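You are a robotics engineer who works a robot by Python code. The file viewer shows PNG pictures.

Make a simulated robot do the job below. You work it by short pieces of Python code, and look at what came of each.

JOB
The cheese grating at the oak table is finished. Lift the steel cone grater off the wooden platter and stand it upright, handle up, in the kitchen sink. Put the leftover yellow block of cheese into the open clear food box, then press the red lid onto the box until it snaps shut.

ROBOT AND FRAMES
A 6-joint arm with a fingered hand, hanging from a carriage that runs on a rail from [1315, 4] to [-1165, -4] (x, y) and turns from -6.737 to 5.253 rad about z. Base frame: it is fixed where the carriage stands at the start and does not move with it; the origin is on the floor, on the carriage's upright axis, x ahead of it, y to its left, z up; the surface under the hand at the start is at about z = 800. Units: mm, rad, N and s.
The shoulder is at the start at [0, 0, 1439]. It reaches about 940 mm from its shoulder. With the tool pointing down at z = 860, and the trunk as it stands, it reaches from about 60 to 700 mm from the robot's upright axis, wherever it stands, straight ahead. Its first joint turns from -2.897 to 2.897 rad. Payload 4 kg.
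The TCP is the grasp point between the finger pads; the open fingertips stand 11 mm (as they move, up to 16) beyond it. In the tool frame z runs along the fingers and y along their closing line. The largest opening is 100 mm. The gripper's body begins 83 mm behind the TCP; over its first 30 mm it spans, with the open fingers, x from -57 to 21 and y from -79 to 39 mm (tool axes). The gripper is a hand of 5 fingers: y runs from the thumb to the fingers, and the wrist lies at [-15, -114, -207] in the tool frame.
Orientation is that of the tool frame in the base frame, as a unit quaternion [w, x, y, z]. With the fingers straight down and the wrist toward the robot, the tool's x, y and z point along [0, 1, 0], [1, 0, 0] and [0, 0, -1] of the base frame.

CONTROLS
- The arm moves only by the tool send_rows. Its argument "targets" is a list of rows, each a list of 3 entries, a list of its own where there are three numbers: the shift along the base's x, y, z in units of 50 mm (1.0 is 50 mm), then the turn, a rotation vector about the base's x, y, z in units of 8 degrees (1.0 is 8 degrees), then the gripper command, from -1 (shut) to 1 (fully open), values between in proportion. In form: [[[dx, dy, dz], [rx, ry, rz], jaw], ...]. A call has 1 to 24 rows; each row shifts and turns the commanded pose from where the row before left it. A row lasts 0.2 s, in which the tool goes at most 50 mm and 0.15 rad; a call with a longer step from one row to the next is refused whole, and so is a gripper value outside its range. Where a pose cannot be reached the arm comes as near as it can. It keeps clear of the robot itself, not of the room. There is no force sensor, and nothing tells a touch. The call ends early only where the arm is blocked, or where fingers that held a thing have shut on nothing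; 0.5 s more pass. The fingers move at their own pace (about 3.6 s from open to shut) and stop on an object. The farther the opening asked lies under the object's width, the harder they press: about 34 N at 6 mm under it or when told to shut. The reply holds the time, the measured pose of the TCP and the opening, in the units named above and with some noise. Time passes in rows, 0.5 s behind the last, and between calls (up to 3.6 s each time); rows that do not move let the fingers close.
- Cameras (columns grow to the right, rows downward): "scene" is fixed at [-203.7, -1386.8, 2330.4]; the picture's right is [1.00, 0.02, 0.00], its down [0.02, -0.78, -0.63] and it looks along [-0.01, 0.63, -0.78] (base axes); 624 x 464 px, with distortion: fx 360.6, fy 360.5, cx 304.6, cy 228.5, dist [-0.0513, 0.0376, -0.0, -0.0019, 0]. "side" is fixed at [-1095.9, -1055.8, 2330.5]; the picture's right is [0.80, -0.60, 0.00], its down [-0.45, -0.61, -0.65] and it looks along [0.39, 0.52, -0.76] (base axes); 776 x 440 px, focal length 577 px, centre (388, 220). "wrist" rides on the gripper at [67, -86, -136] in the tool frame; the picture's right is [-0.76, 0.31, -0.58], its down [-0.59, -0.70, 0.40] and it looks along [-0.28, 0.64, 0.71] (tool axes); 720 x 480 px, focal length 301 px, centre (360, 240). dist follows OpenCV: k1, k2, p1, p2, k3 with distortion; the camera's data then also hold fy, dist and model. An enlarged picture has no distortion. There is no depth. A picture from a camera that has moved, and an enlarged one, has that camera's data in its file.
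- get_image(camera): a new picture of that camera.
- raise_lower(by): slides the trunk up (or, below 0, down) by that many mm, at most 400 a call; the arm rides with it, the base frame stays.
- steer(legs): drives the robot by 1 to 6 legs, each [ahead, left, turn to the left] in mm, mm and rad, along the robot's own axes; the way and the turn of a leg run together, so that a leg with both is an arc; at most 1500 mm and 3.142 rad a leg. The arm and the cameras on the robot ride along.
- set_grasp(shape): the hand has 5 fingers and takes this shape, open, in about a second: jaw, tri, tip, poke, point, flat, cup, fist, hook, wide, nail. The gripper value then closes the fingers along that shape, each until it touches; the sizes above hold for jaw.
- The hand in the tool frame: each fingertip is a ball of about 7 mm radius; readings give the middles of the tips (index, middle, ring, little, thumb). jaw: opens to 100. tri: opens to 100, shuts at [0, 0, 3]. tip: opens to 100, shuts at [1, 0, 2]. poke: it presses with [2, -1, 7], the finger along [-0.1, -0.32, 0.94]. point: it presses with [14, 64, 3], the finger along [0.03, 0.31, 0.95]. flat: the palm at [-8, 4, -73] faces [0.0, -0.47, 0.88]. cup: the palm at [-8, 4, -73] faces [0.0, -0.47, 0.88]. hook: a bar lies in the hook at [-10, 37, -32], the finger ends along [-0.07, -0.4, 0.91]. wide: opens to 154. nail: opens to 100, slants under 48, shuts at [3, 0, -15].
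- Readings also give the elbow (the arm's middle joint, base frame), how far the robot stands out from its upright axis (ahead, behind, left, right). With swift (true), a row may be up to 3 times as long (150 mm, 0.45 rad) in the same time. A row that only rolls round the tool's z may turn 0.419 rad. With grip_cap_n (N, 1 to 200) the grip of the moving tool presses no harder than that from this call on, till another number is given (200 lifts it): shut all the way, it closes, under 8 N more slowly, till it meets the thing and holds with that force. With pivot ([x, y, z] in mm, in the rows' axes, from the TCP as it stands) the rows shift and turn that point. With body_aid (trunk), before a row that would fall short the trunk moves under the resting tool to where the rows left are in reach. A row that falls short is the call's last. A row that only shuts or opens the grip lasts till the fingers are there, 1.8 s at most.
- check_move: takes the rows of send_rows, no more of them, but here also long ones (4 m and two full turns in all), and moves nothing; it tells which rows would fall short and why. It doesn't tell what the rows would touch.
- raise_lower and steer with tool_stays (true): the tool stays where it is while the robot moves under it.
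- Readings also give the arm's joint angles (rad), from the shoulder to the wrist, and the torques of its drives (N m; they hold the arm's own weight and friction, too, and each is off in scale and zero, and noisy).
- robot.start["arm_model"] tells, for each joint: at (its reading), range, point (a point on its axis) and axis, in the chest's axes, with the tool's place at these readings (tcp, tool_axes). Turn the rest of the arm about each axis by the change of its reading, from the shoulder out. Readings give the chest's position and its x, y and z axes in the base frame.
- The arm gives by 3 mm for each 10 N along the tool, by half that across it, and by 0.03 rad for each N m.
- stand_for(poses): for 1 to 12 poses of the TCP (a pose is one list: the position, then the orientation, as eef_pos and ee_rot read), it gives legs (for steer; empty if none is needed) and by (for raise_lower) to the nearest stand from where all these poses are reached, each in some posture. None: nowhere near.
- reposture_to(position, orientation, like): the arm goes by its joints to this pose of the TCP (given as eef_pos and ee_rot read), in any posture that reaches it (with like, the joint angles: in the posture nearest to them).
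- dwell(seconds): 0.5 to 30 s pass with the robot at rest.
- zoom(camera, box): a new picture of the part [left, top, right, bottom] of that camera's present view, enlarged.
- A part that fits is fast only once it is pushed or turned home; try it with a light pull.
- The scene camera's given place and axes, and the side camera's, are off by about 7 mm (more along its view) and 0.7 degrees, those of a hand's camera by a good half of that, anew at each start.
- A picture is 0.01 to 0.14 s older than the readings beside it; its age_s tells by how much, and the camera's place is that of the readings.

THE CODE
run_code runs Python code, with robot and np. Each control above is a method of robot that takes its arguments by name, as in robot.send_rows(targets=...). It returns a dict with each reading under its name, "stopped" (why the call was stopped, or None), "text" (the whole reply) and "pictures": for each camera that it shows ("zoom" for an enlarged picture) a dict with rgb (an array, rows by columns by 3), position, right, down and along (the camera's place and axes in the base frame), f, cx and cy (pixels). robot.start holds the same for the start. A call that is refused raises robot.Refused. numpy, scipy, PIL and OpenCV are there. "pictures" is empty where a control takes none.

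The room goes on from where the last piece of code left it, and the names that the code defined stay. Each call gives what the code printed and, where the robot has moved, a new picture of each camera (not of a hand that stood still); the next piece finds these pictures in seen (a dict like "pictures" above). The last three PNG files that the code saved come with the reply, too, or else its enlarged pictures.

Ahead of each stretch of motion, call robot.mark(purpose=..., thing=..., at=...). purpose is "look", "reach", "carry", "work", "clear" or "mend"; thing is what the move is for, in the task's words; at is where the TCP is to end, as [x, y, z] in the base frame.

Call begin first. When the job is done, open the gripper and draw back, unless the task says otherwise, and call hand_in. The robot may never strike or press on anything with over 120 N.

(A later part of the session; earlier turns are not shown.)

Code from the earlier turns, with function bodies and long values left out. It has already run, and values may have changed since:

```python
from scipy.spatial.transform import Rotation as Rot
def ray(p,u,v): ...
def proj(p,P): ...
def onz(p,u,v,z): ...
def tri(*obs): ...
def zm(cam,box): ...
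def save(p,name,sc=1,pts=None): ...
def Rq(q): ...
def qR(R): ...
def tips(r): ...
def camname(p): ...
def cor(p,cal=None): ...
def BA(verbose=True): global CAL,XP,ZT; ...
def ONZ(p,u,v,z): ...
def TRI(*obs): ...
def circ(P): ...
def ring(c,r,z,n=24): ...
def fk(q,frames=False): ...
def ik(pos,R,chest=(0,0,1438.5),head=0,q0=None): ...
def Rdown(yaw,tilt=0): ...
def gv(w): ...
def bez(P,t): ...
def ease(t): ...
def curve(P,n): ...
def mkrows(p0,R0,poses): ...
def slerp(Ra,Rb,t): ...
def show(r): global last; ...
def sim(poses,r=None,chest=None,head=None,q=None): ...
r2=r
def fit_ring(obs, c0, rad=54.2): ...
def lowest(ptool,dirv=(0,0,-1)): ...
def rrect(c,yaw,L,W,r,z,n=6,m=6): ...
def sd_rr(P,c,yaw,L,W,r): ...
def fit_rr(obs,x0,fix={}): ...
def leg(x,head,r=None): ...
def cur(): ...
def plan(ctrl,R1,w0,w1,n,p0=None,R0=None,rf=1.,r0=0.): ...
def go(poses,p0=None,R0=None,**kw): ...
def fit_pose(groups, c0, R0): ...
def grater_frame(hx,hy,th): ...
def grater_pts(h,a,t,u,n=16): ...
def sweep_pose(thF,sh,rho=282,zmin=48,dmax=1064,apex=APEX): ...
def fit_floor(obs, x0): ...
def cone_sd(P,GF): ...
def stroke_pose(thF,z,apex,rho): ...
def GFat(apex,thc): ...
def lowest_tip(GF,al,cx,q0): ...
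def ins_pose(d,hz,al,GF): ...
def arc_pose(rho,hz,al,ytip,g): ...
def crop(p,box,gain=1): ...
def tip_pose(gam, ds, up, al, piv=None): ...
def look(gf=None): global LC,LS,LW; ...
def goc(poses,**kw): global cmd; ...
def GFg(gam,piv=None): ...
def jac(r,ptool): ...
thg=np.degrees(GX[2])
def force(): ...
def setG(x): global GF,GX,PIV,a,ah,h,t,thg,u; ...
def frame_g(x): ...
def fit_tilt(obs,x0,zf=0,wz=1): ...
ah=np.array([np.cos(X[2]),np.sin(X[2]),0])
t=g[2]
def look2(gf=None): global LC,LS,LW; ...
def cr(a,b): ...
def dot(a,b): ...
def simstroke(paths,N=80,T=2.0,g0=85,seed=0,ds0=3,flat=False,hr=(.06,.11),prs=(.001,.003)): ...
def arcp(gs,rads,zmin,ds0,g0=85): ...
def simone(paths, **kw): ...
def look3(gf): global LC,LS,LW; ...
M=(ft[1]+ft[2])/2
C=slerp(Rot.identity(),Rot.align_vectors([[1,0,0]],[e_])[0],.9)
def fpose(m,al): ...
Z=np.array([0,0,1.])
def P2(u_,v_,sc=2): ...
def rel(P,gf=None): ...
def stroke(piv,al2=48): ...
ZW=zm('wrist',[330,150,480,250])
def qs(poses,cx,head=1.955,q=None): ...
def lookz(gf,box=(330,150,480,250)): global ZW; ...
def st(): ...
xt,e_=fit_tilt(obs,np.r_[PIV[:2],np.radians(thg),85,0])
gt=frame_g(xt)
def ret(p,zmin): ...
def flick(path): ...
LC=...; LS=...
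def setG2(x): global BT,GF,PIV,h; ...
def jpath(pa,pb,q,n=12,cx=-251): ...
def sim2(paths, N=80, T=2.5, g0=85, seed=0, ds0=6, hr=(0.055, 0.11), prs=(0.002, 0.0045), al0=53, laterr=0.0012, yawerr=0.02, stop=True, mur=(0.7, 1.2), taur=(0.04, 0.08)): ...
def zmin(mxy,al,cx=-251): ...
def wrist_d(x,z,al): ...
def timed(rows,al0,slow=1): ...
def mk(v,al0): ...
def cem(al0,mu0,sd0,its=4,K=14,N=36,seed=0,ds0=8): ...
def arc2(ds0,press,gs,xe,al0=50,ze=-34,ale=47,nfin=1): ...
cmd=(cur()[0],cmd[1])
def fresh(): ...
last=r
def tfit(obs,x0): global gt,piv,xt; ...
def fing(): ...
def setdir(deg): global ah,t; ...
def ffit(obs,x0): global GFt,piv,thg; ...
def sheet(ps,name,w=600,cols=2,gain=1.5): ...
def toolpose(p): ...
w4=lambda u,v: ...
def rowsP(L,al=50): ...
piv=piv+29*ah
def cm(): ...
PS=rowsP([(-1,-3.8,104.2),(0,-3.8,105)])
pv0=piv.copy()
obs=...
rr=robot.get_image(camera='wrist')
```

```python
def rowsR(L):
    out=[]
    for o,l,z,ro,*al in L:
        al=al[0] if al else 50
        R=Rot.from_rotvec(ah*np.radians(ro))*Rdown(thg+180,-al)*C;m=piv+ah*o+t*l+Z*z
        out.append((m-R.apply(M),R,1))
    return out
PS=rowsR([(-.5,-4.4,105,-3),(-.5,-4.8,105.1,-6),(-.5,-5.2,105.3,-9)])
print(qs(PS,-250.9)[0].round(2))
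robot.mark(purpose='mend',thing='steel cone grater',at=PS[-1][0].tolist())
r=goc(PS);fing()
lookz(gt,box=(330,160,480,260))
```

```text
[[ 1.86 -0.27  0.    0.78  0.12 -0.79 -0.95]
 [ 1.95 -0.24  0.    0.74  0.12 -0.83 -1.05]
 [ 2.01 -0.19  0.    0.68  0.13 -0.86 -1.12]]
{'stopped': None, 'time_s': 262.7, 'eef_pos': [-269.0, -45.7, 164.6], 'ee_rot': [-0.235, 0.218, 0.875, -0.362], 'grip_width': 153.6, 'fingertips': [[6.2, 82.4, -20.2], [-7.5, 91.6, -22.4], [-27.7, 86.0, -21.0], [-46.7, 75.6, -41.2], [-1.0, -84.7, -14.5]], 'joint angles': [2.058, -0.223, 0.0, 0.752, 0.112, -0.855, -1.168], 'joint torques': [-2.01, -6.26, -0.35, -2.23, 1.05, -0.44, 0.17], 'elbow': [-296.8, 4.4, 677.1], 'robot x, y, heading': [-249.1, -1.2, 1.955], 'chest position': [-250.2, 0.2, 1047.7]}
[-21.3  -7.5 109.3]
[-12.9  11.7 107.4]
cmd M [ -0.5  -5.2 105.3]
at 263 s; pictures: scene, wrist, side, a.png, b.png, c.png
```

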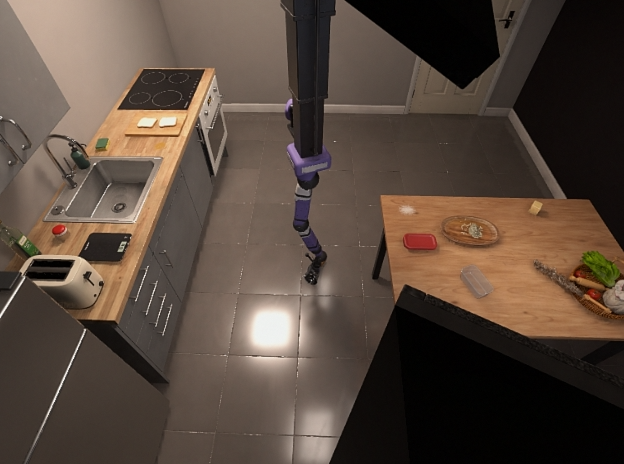

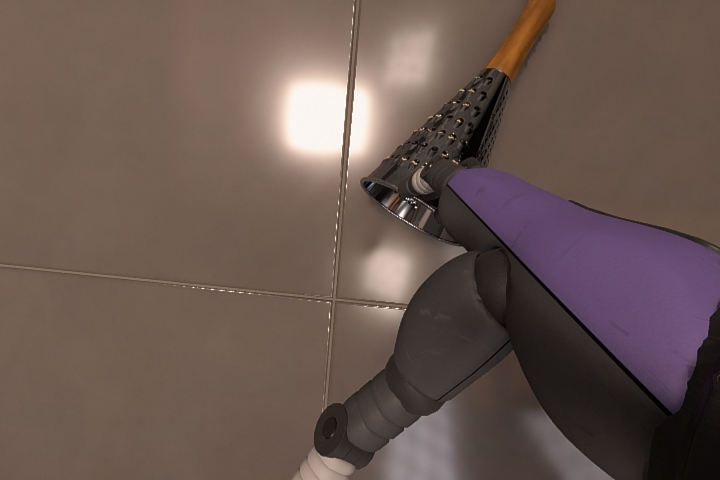

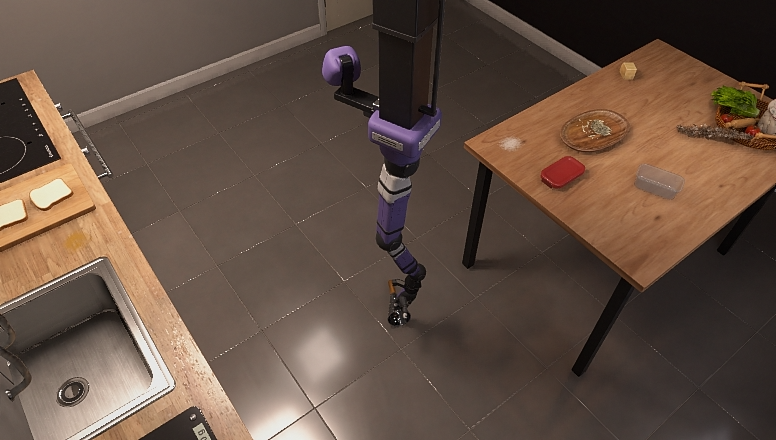

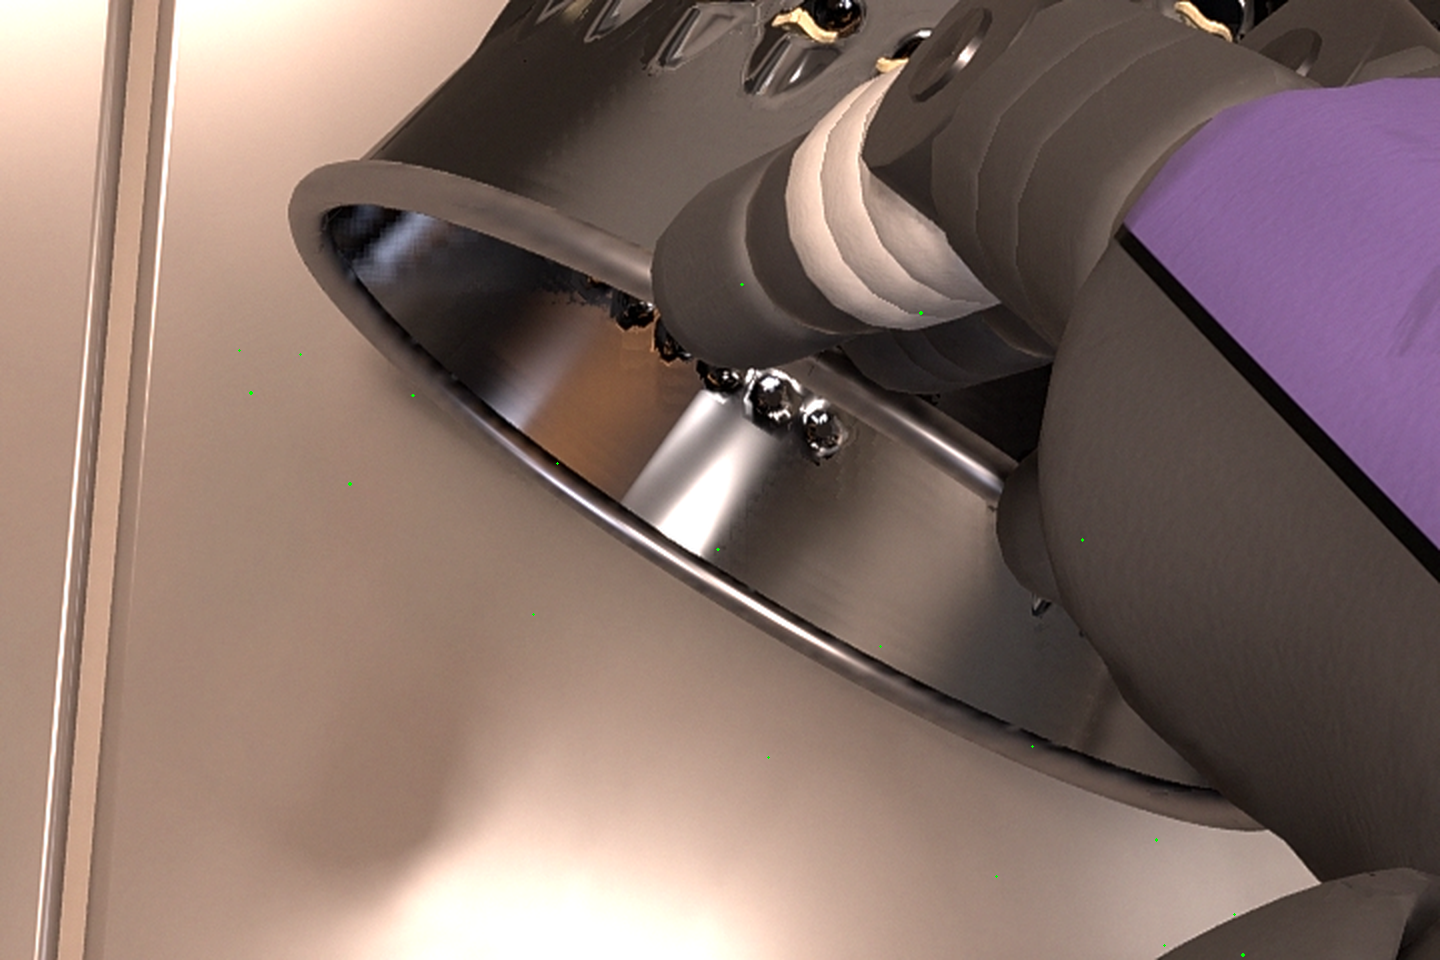

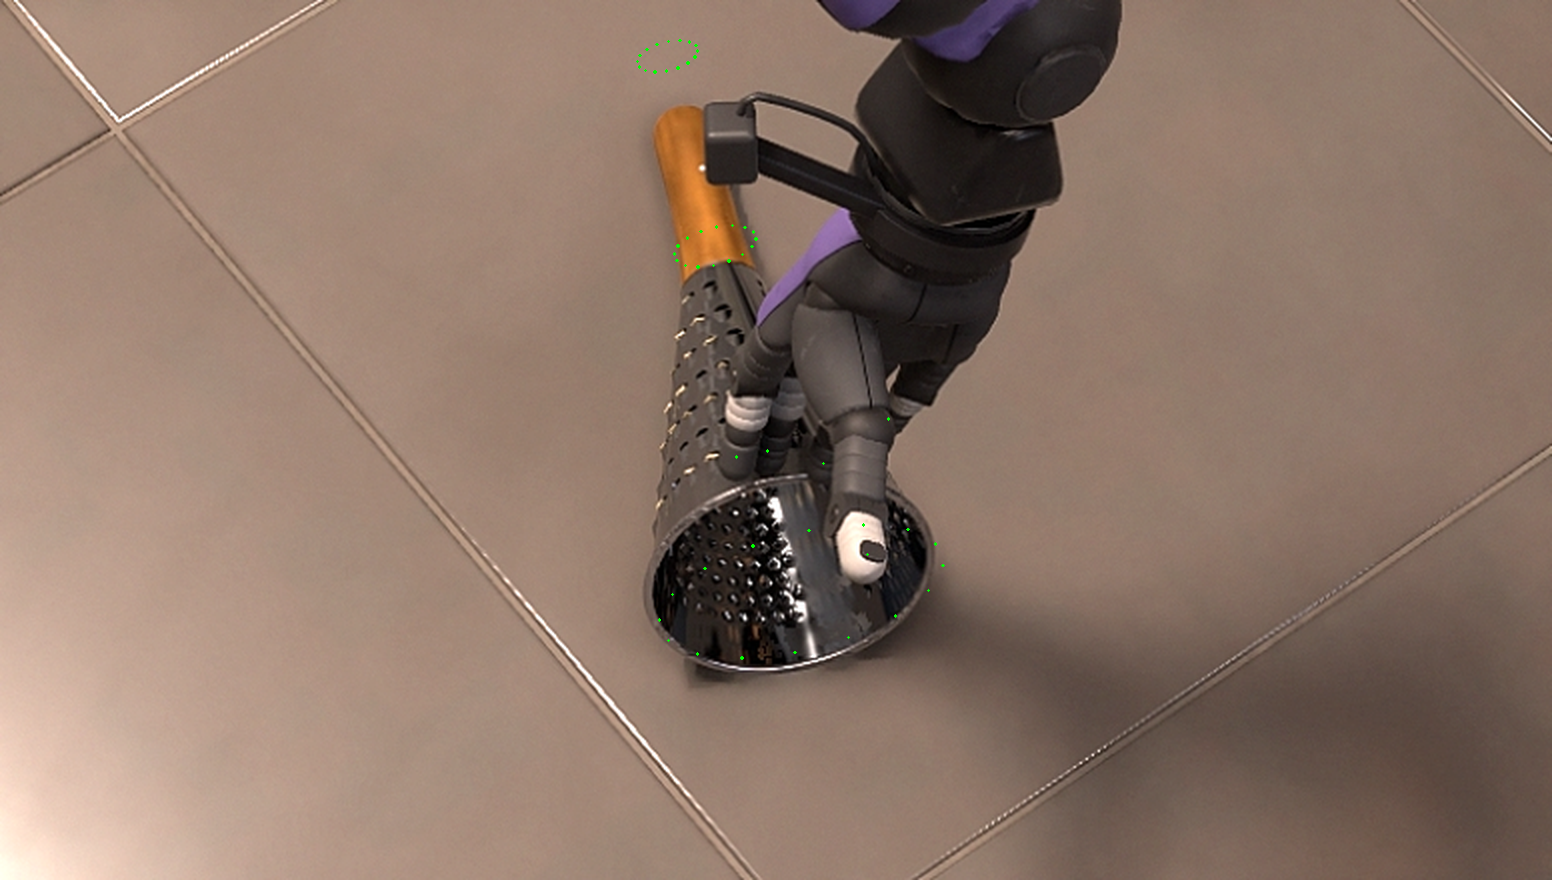

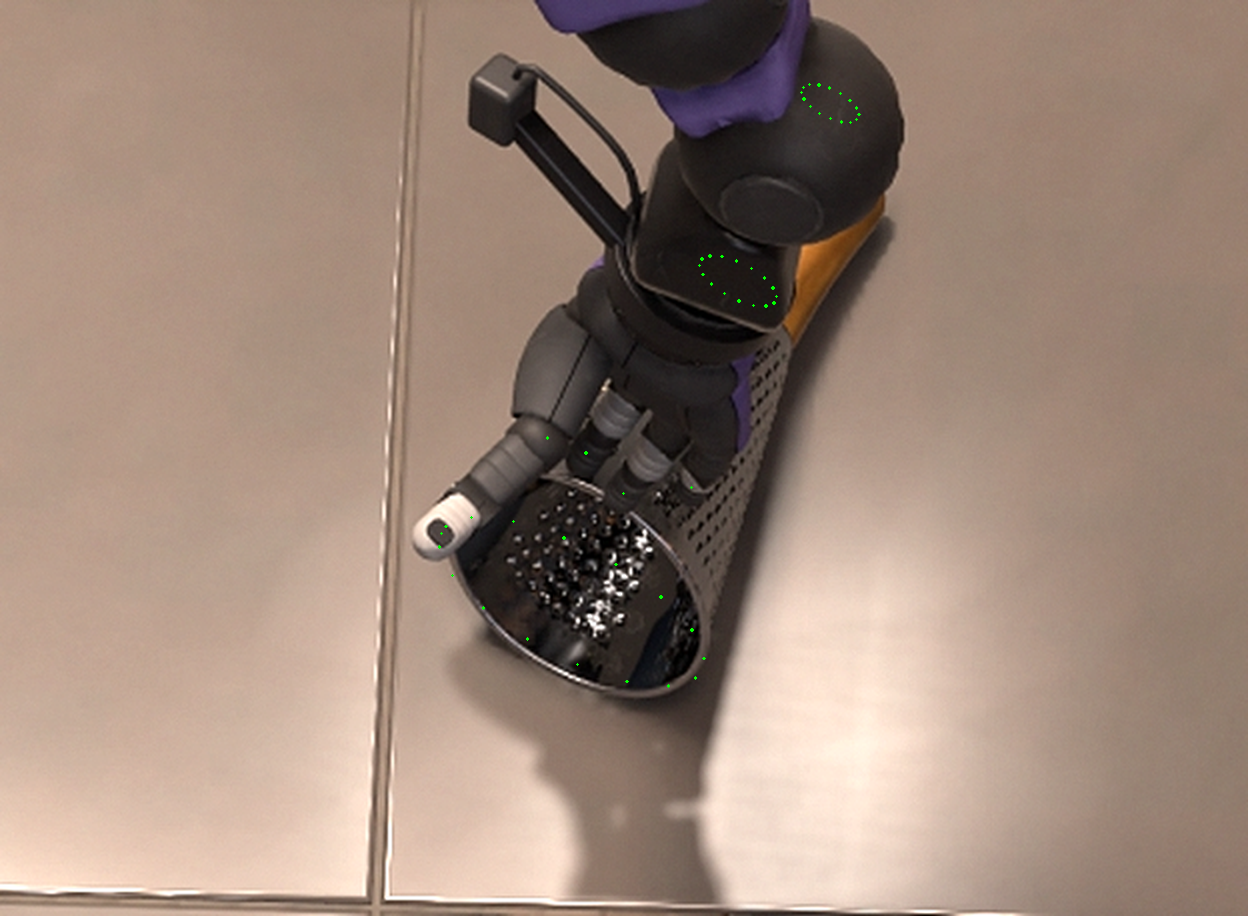

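```python
pv0=piv.copy()
obs=[(ZW,'rim',*P2(*q)) for q in [(308,212),(340,183),(420,187),(520,218),(620,262),(850,385),(950,450),(330,275),(400,351),(500,434),(620,526),(750,610),(900,694),(1050,763),(1150,797),(1220,810)]]
obs+=[(LS,'rim',*P2(*q)) for q in [(648,592),(680,528),(740,488),(800,476),(910,505),(932,560),(893,626),(830,660),(770,669),(690,652)]]+[(LS,'end',*P2(683,131)),(LS,'collar',*P2(722,283))]
obs+=[(LC,'rim',*P2(*q)) for q in [(560,480),(600,495),(675,560),(705,635),(680,682),(620,692),(540,667),(472,602)]]
e_=ffit(obs,[*(piv+4*ah)[:2],np.radians(-116)]);fing();print((piv-pv0)@ah,(piv-pv0)@t,rel(tips(last)[:4],GFt))
```

```text
[-236.633   -4.475   -2.045   99.861   -4.153] -117.18509305400927 2.2
[-25.2  -6.5 109.3]
[-17.9  13.1 107.4]
cmd M [ -4.6  -3.1 105.3]
4.365959796066268 -2.1014986170018406 [[ -1.7 -19.3  68.3]
 [  5.7  -6.5  60.6]
 [ -1.2  13.1  57.5]
 [  1.5  37.7  73.7]]
at 263 s; pictures: none, as the robot has not moved
```

```python
thg=-116.;setdir(thg)
PS=rowsR([(-4,-3,104.6,-6),(-2.5,-2.8,103.9,-3),(-.5,-2.8,103.6,-1),(2,-2.8,104.2,-1),(5,-2.8,105.2,-1),(10,-2.8,106.6,-1),(16,-2.8,107.8,-1)])
robot.mark(purpose='mend',thing='steel cone grater',at=PS[-1][0].tolist())
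r=goc(PS);fing()
lookz(frame_g([*piv[:2],np.radians(thg),80,-2]),box=(330,160,480,260))
```

```text
{'stopped': None, 'time_s': 264.6, 'eef_pos': [-291.7, -62.3, 166.4], 'ee_rot': [-0.187, 0.268, 0.867, -0.375], 'grip_width': 153.6, 'fingertips': [[6.2, 82.4, -20.2], [-11.2, 84.6, -16.2], [-27.1, 85.7, -20.1], [-46.7, 75.6, -41.2], [-1.0, -84.7, -14.5]], 'joint angles': [2.114, -0.339, 0.0, 0.873, 0.175, -0.737, -1.194], 'joint torques': [-1.41, -5.94, -0.19, -0.55, -0.06, -0.13, -0.02], 'elbow': [-340.1, 11.0, 687.1], 'robot x, y, heading': [-249.2, -1.2, 1.955], 'chest position': [-251.2, -0.6, 1046.6]}
[ 10.9  -6.1 112. ]
[ 10.5  10.3 111.7]
cmd M [ 16.   -2.8 107.8]
at 266 s; pictures: scene, wrist, side, a.png, b.png, c.png
```

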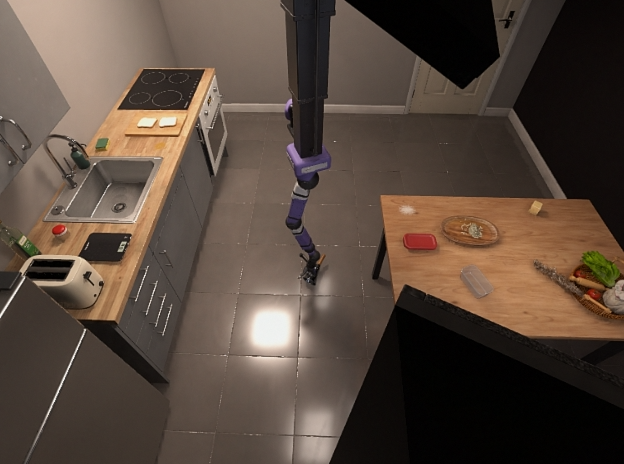

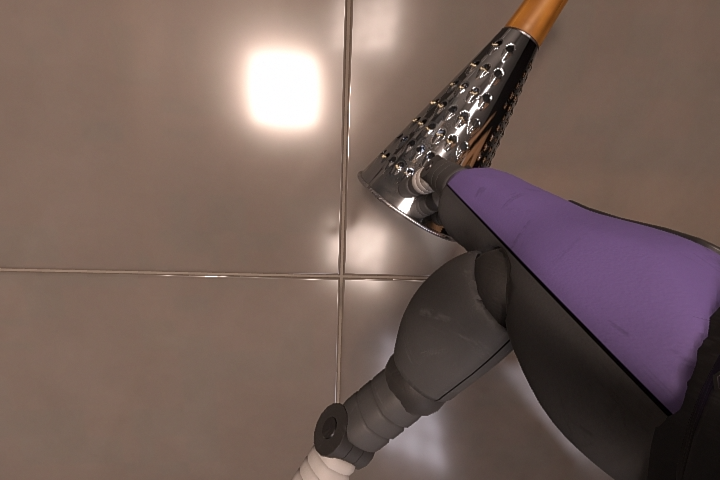

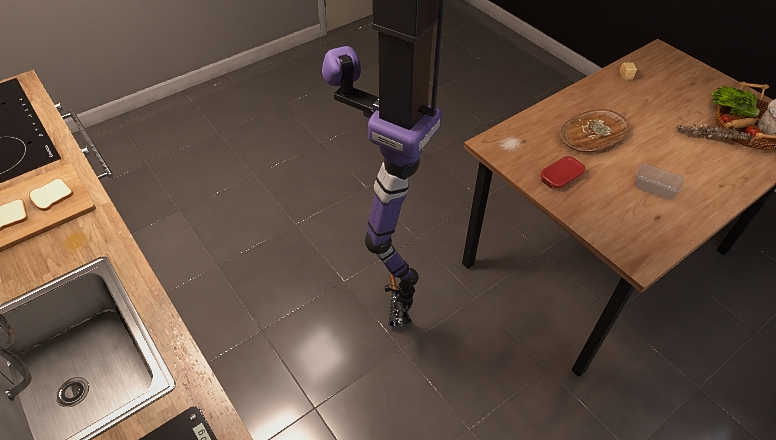

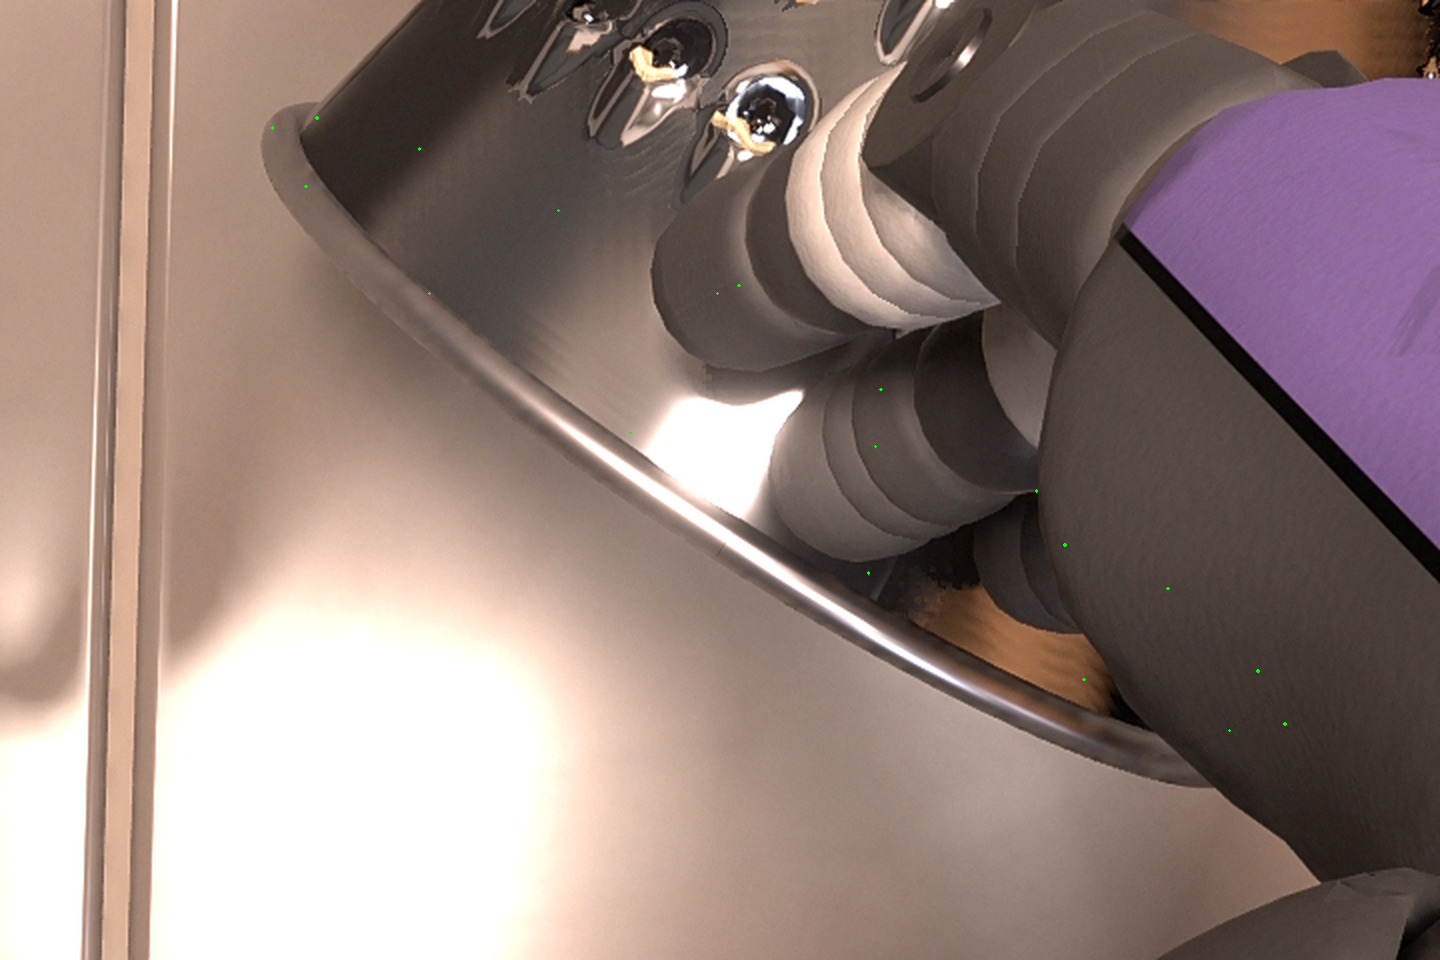

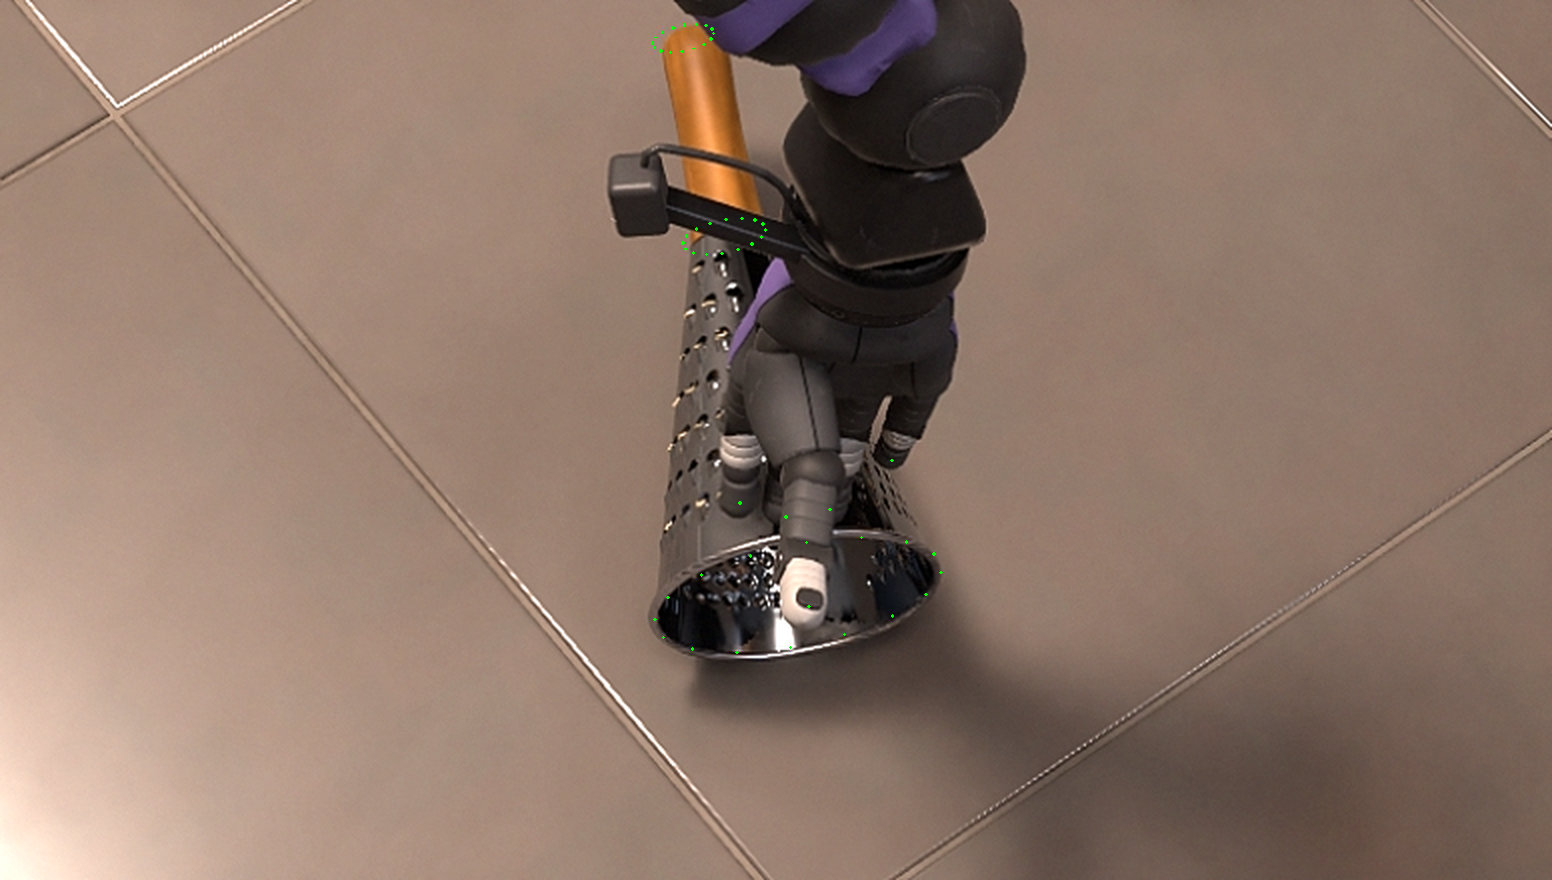

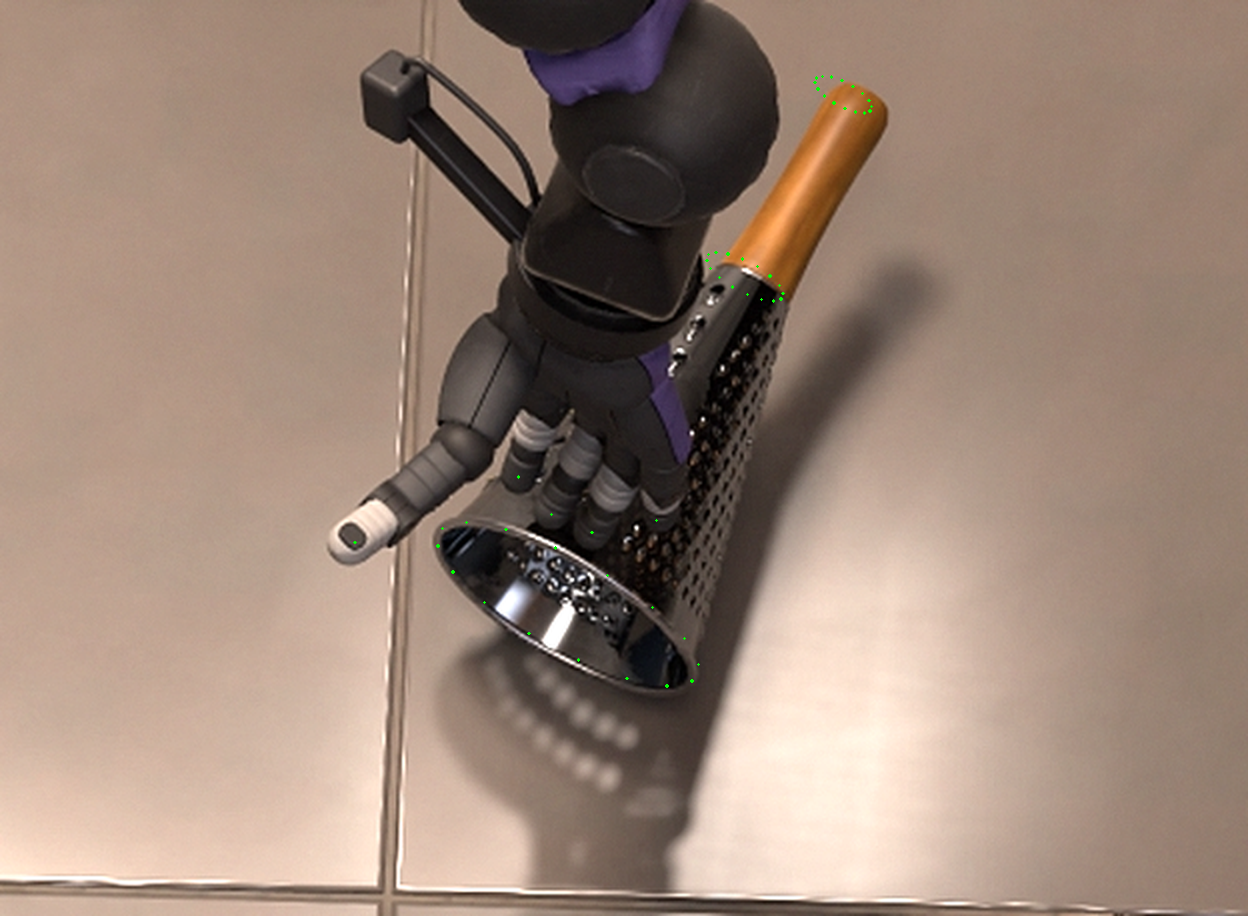

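```python
pv0=piv.copy()
obs=[(ZW,'rim',*P2(*q)) for q in [(282,138),(310,200),(380,282),(470,360),(570,437),(650,490),(722,537),(850,617),(950,675),(1050,722),(1130,752),(1180,764)]]
obs+=[(LS,'rim',*P2(*q)) for q in [(652,620),(682,577),(750,545),(850,533),(915,546),(938,575),(900,615),(830,645),(770,655),(695,652)]]+[(LS,'end',*P2(695,47))]
obs+=[(LC,'rim',*P2(*q)) for q in [(438,540),(465,521),(520,528),(600,569),(665,622),(694,670),(672,689),(620,682),(540,647),(468,591)]]+[(LC,'end',*P2(858,102)),(LC,'collar',*P2(757,283))]
tfit(obs,[*piv[:2],np.radians(thg),82,-2]);print((piv-pv0)@ah,(piv-pv0)@t)
thg=np.degrees(xt[2]);setdir(thg);fing()
L2=[(26,-2.6,107,-1,50),(38,-2.5,104.5,-1,50),(45,-2.3,100,-1,50),(44,-2,92.5,-.5,49.5),(38,-1.6,84,.5,48.5),(29,-1.2,77,1.5,47.8),(21,-1,73,2.5,47.2),(15,-1,71.4,3.2,46.8)]
PS=rowsR(L2);Q,E=qs(PS,-250.9);print(Q.round(2),E)
print(robot.check_move(targets=mkrows(*cmd,PS))['text'])
lookz(gt,box=(330,160,480,260))
```

```text
[-238.3     -8.129   -2.052   80.373    0.203] -117.5683761113356 1.7
[[ 17.  -22.3  61.4]
 [ 11.5  -6.   55.9]
 [ 12.3  10.3  55.5]
 [ 20.7  33.7  73.2]]
[  6.8  -6.2 112. ]
[  6.5  10.2 111.7]
cmd M [ 12.   -2.9 107.8]
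4.01529988748227 0.10347901447502296
[  7.  -6. 112.]
[  6.2  10.3 111.7]
cmd M [ 12.1  -2.6 107.8]
[[ 2.29 -0.31  0.    0.81  0.24 -0.69 -1.38]
 [ 2.49 -0.29  0.    0.78  0.28 -0.64 -1.59]
 [ 2.61 -0.26  0.    0.72  0.29 -0.58 -1.7 ]
 [ 2.66 -0.22  0.    0.64  0.27 -0.52 -1.74]
 [ 2.71 -0.18  0.    0.53  0.24 -0.44 -1.75]
 [ 2.66 -0.13  0.    0.41  0.21 -0.36 -1.68]
 [ 2.6  -0.08  0.    0.28  0.19 -0.28 -1.6 ]
 [ 2.53 -0.06  0.    0.21  0.17 -0.24 -1.52]] [0.  0.  0.  0.  0.  0.  0.  0.5]
every row is in reach
fingertips at the last pose, as now bent (base frame): [[-263.0, -5.0, 76.0], [-252.0, -20.0, 72.0], [-237.0, -25.0, 73.0], [-214.0, -30.0, 93.0], [-326.0, -108.0, 194.0]]
at 266 s; pictures: scene, wrist, side, a.png, b.png, c.png
```

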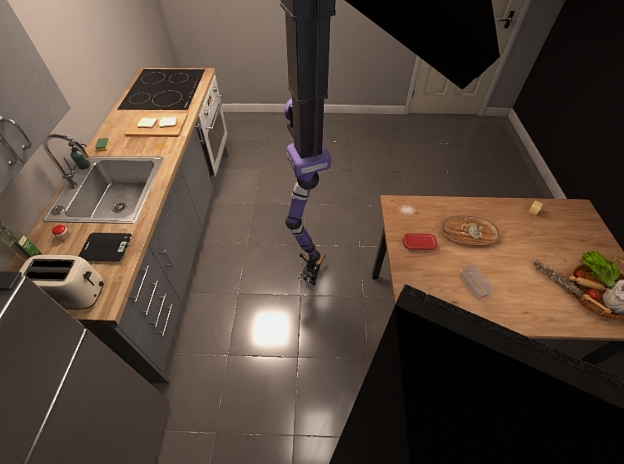

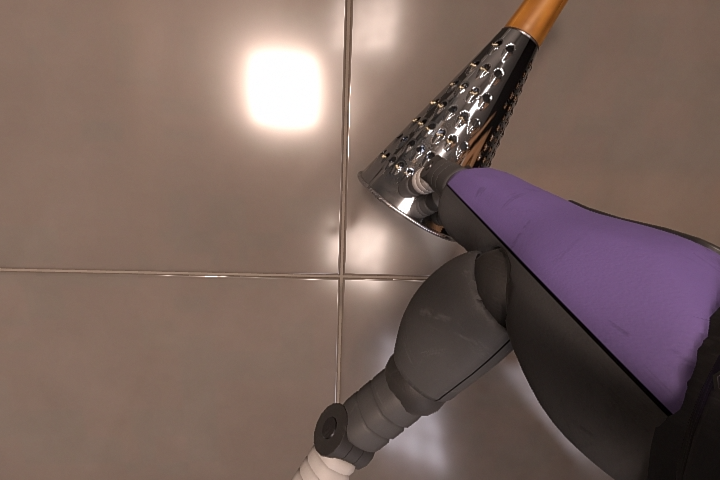

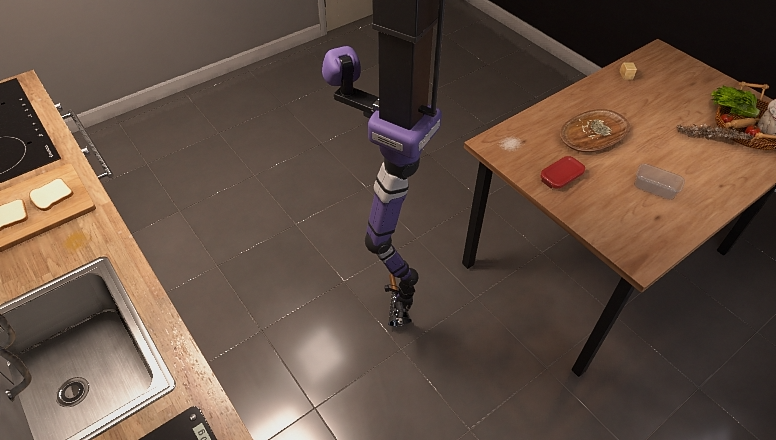

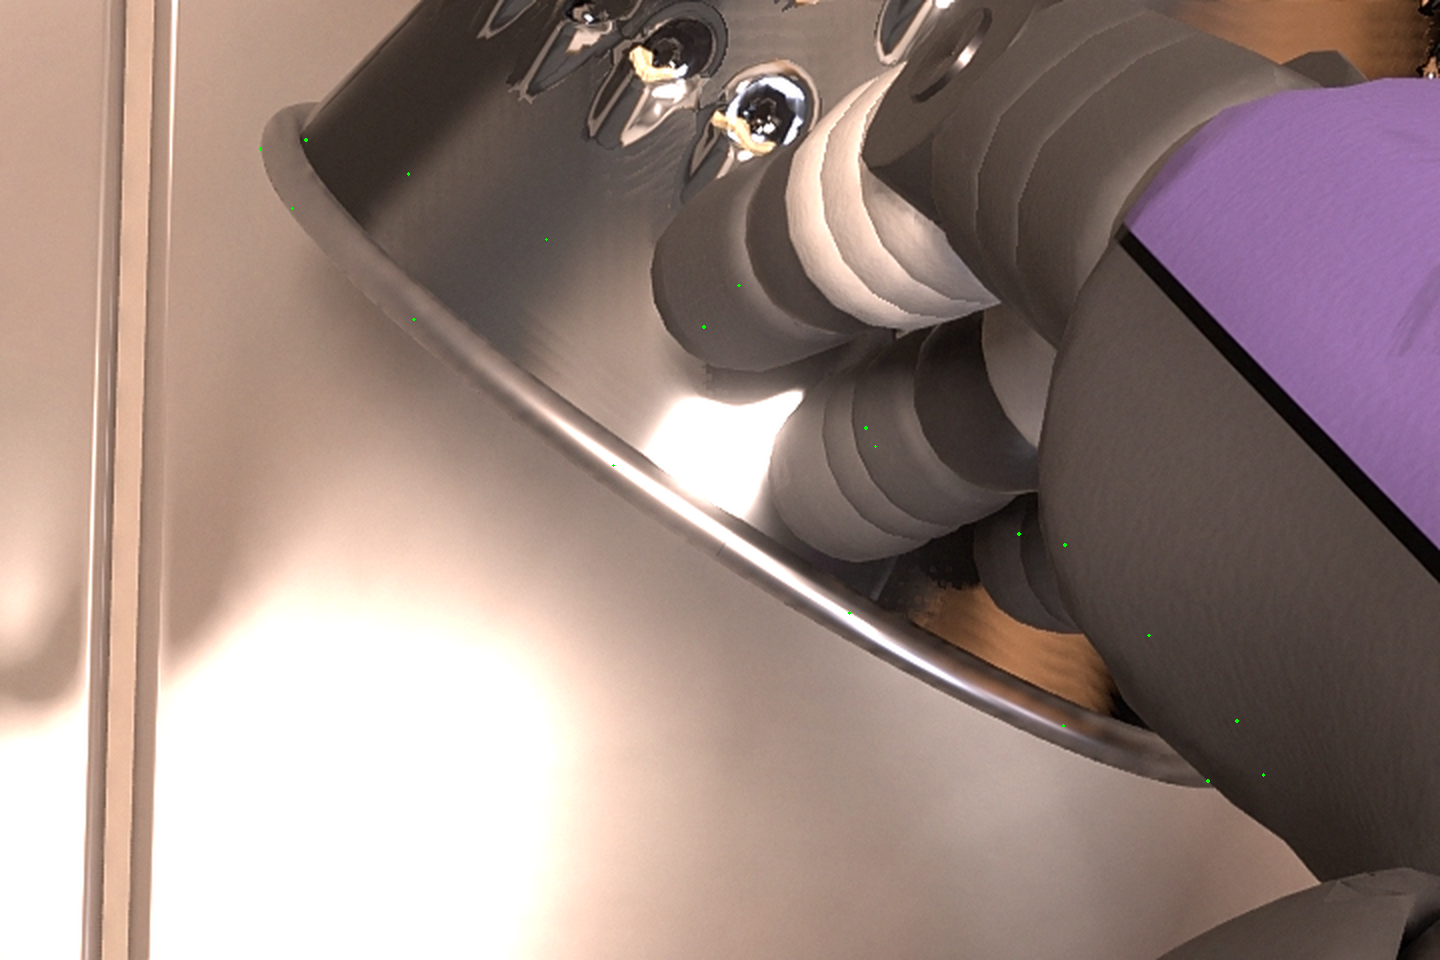

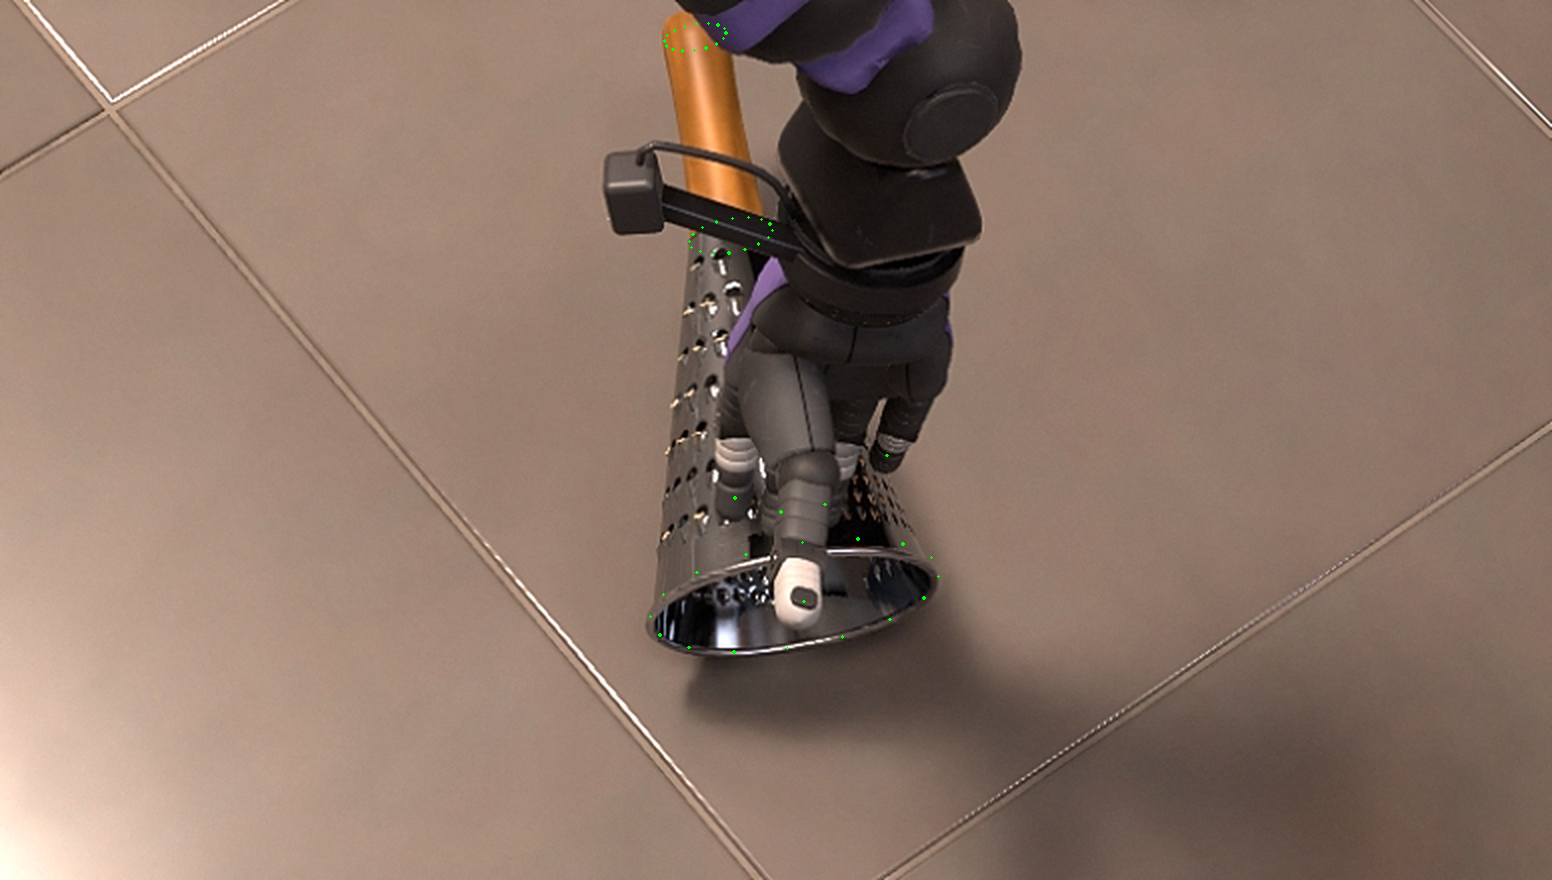

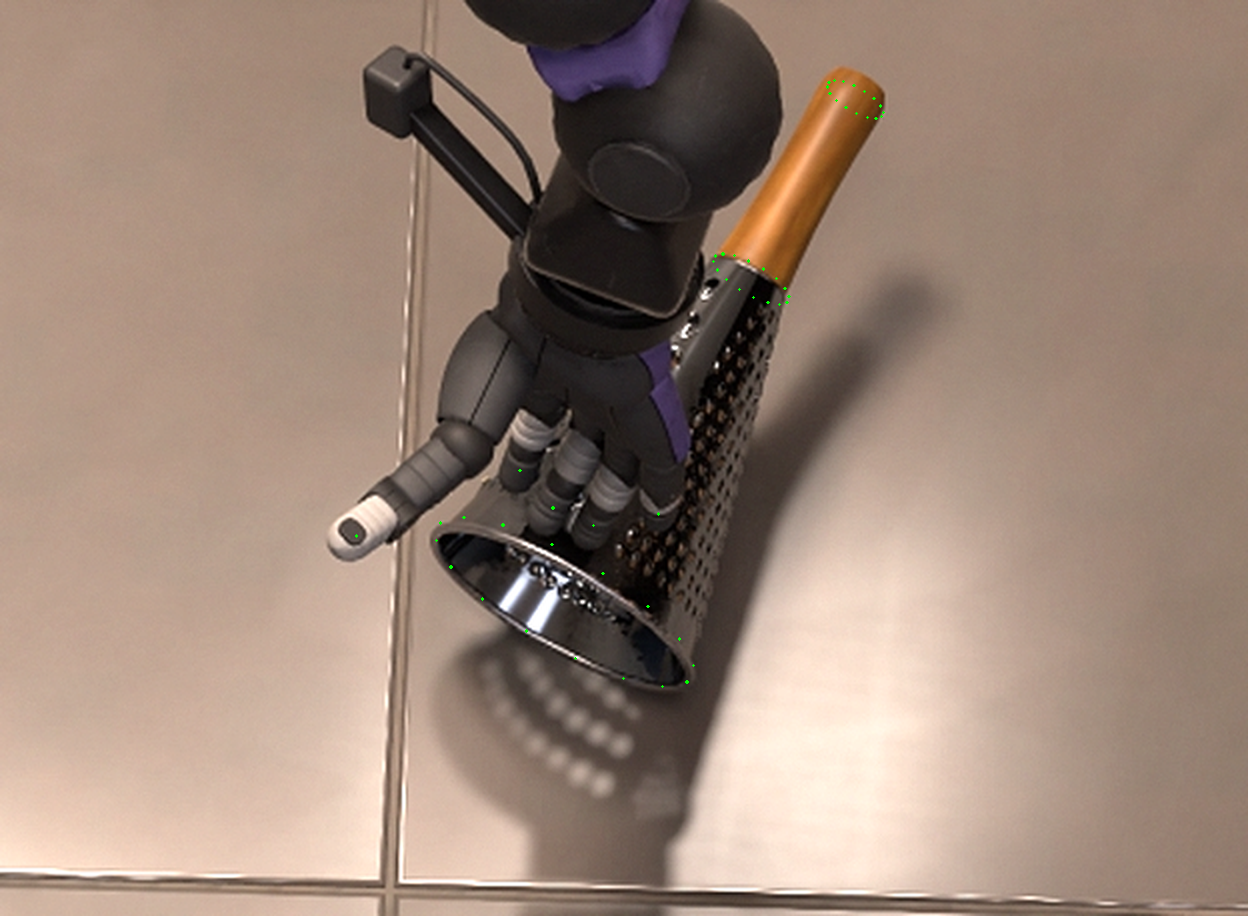

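```python
pv0=piv.copy()
obs=[(ZW,'rim',*P2(*q)) for q in [(282,138),(310,200),(380,282),(470,360),(570,437),(650,490),(722,537),(850,617),(950,675),(1050,722),(1130,752),(1180,764)]]
obs+=[(LS,'rim',*P2(*q)) for q in [(650,627),(682,590),(750,562),(850,551),(915,560),(935,583),(900,615),(830,641),(760,653),(690,653)]]+[(LS,'end',*P2(693,32))]
obs+=[(LC,'rim',*P2(*q)) for q in [(435,542),(462,529),(520,543),(600,586),(660,630),(690,675),(670,687),(620,677),(540,640),(465,587)]]+[(LC,'end',*P2(856,87)),(LC,'collar',*P2(753,272))]
tfit(obs,[*piv[:2],np.radians(thg),78,-2]);print((piv-pv0)@ah,(piv-pv0)@t)
if np.linalg.norm(piv-pv0)<4 and 74<xt[3]<81:
    L2=[(26,-2.6,107,-1,50),(38,-2.5,104.5,-1.3,50),(45,-2.3,100,-1.6,49.7),(44,-2,92.5,-1.6,49.2),(38,-1.6,84,-.8,48.5),(29,-1.2,77,.6,47.8),(21,-1,73.2,2,47.2),(14,-1,71.6,3.2,46.8)]
    PS=rowsR(L2);robot.mark(purpose='mend',thing='steel cone grater',at=PS[-1][0].tolist())
    r=goc(PS);rA=r
    if not r['stopped']: r2=robot.set_grasp(shape='flat')
    fing();show(r2);fing()
    gq=frame_g([*(piv-75*ah)[:2],np.radians(thg),30,-2])
    look3(gq)
    save(crop(rA['pictures']['wrist'],(0,0,720,480),1.4),'a.png',1.5)
```

```text
[-237.366   -6.543   -2.05    78.915   -2.823] -117.45731161453836 1.5
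[[ 18.7 -22.4  64.3]
 [ 13.1  -6.2  58.9]
 [ 13.8  10.2  58.5]
 [ 22.6  33.6  76. ]]
[  8.8  -6.1 112. ]
[  8.   10.2 111.7]
cmd M [ 13.9  -2.7 107.8]
-1.8386228219814162 0.09335473373331345
{'stopped': None, 'time_s': 268.5, 'eef_pos': [-300.0, -63.5, 122.8], 'ee_rot': [-0.164, 0.29, 0.87, -0.364], 'grip_width': 153.6, 'fingertips': [[6.2, 82.4, -20.2], [-11.1, 84.7, -17.1], [-28.6, 85.2, -18.9], [-46.7, 75.6, -41.2], [-1.0, -84.7, -14.5]], 'joint angles': [2.424, -0.077, 0.0, 0.258, 0.162, -0.284, -1.41], 'joint torques': [-1.91, -1.41, -0.36, -1.67, 0.08, -0.2, -0.05], 'elbow': [-240.6, -3.3, 672.4], 'robot x, y, heading': [-249.1, -1.2, 1.955], 'chest position': [-251.5, -0.6, 1046.5]}
[11.9 -8.4 71.9]
[13.6  9.2 71.5]
cmd M [14.  -1.  71.6]
{'stopped': None, 'time_s': 269.7, 'eef_pos': [-301.3, -64.9, 123.0], 'ee_rot': [-0.164, 0.29, 0.87, -0.364], 'grip_width': 93.0, 'fingertips': [[12.1, 90.3, -26.0], [-10.1, 102.6, -23.7], [-31.8, 93.5, -24.8], [-53.9, 73.3, -39.3], [51.3, 49.1, -42.6]], 'joint angles': [2.44, -0.075, 0.0, 0.253, 0.162, -0.279, -1.426], 'joint torques': [-1.53, -1.44, -0.18, -0.84, -0.21, -0.12, -0.09], 'elbow': [-242.9, -7.9, 673.6], 'robot x, y, heading': [-249.2, -1.2, 1.955], 'chest position': [-251.6, -0.7, 1046.5]}
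[-3.3 -7.2 63.7]
[ 6.3 13.6 69.5]
cmd M [14.  -1.  71.6]
Traceback (most recent call last):
  File "code159", line 14, in <module>
    save(crop(rA['pictures']['wrist'],(0,0,720,480),1.4),'a.png',1.5)
              ~~~~~~~~~~~~~~^^^^^^^^^
KeyError: 'wrist'
at 270 s; pictures: scene, wrist, side, a.png, b.png, c.png
```

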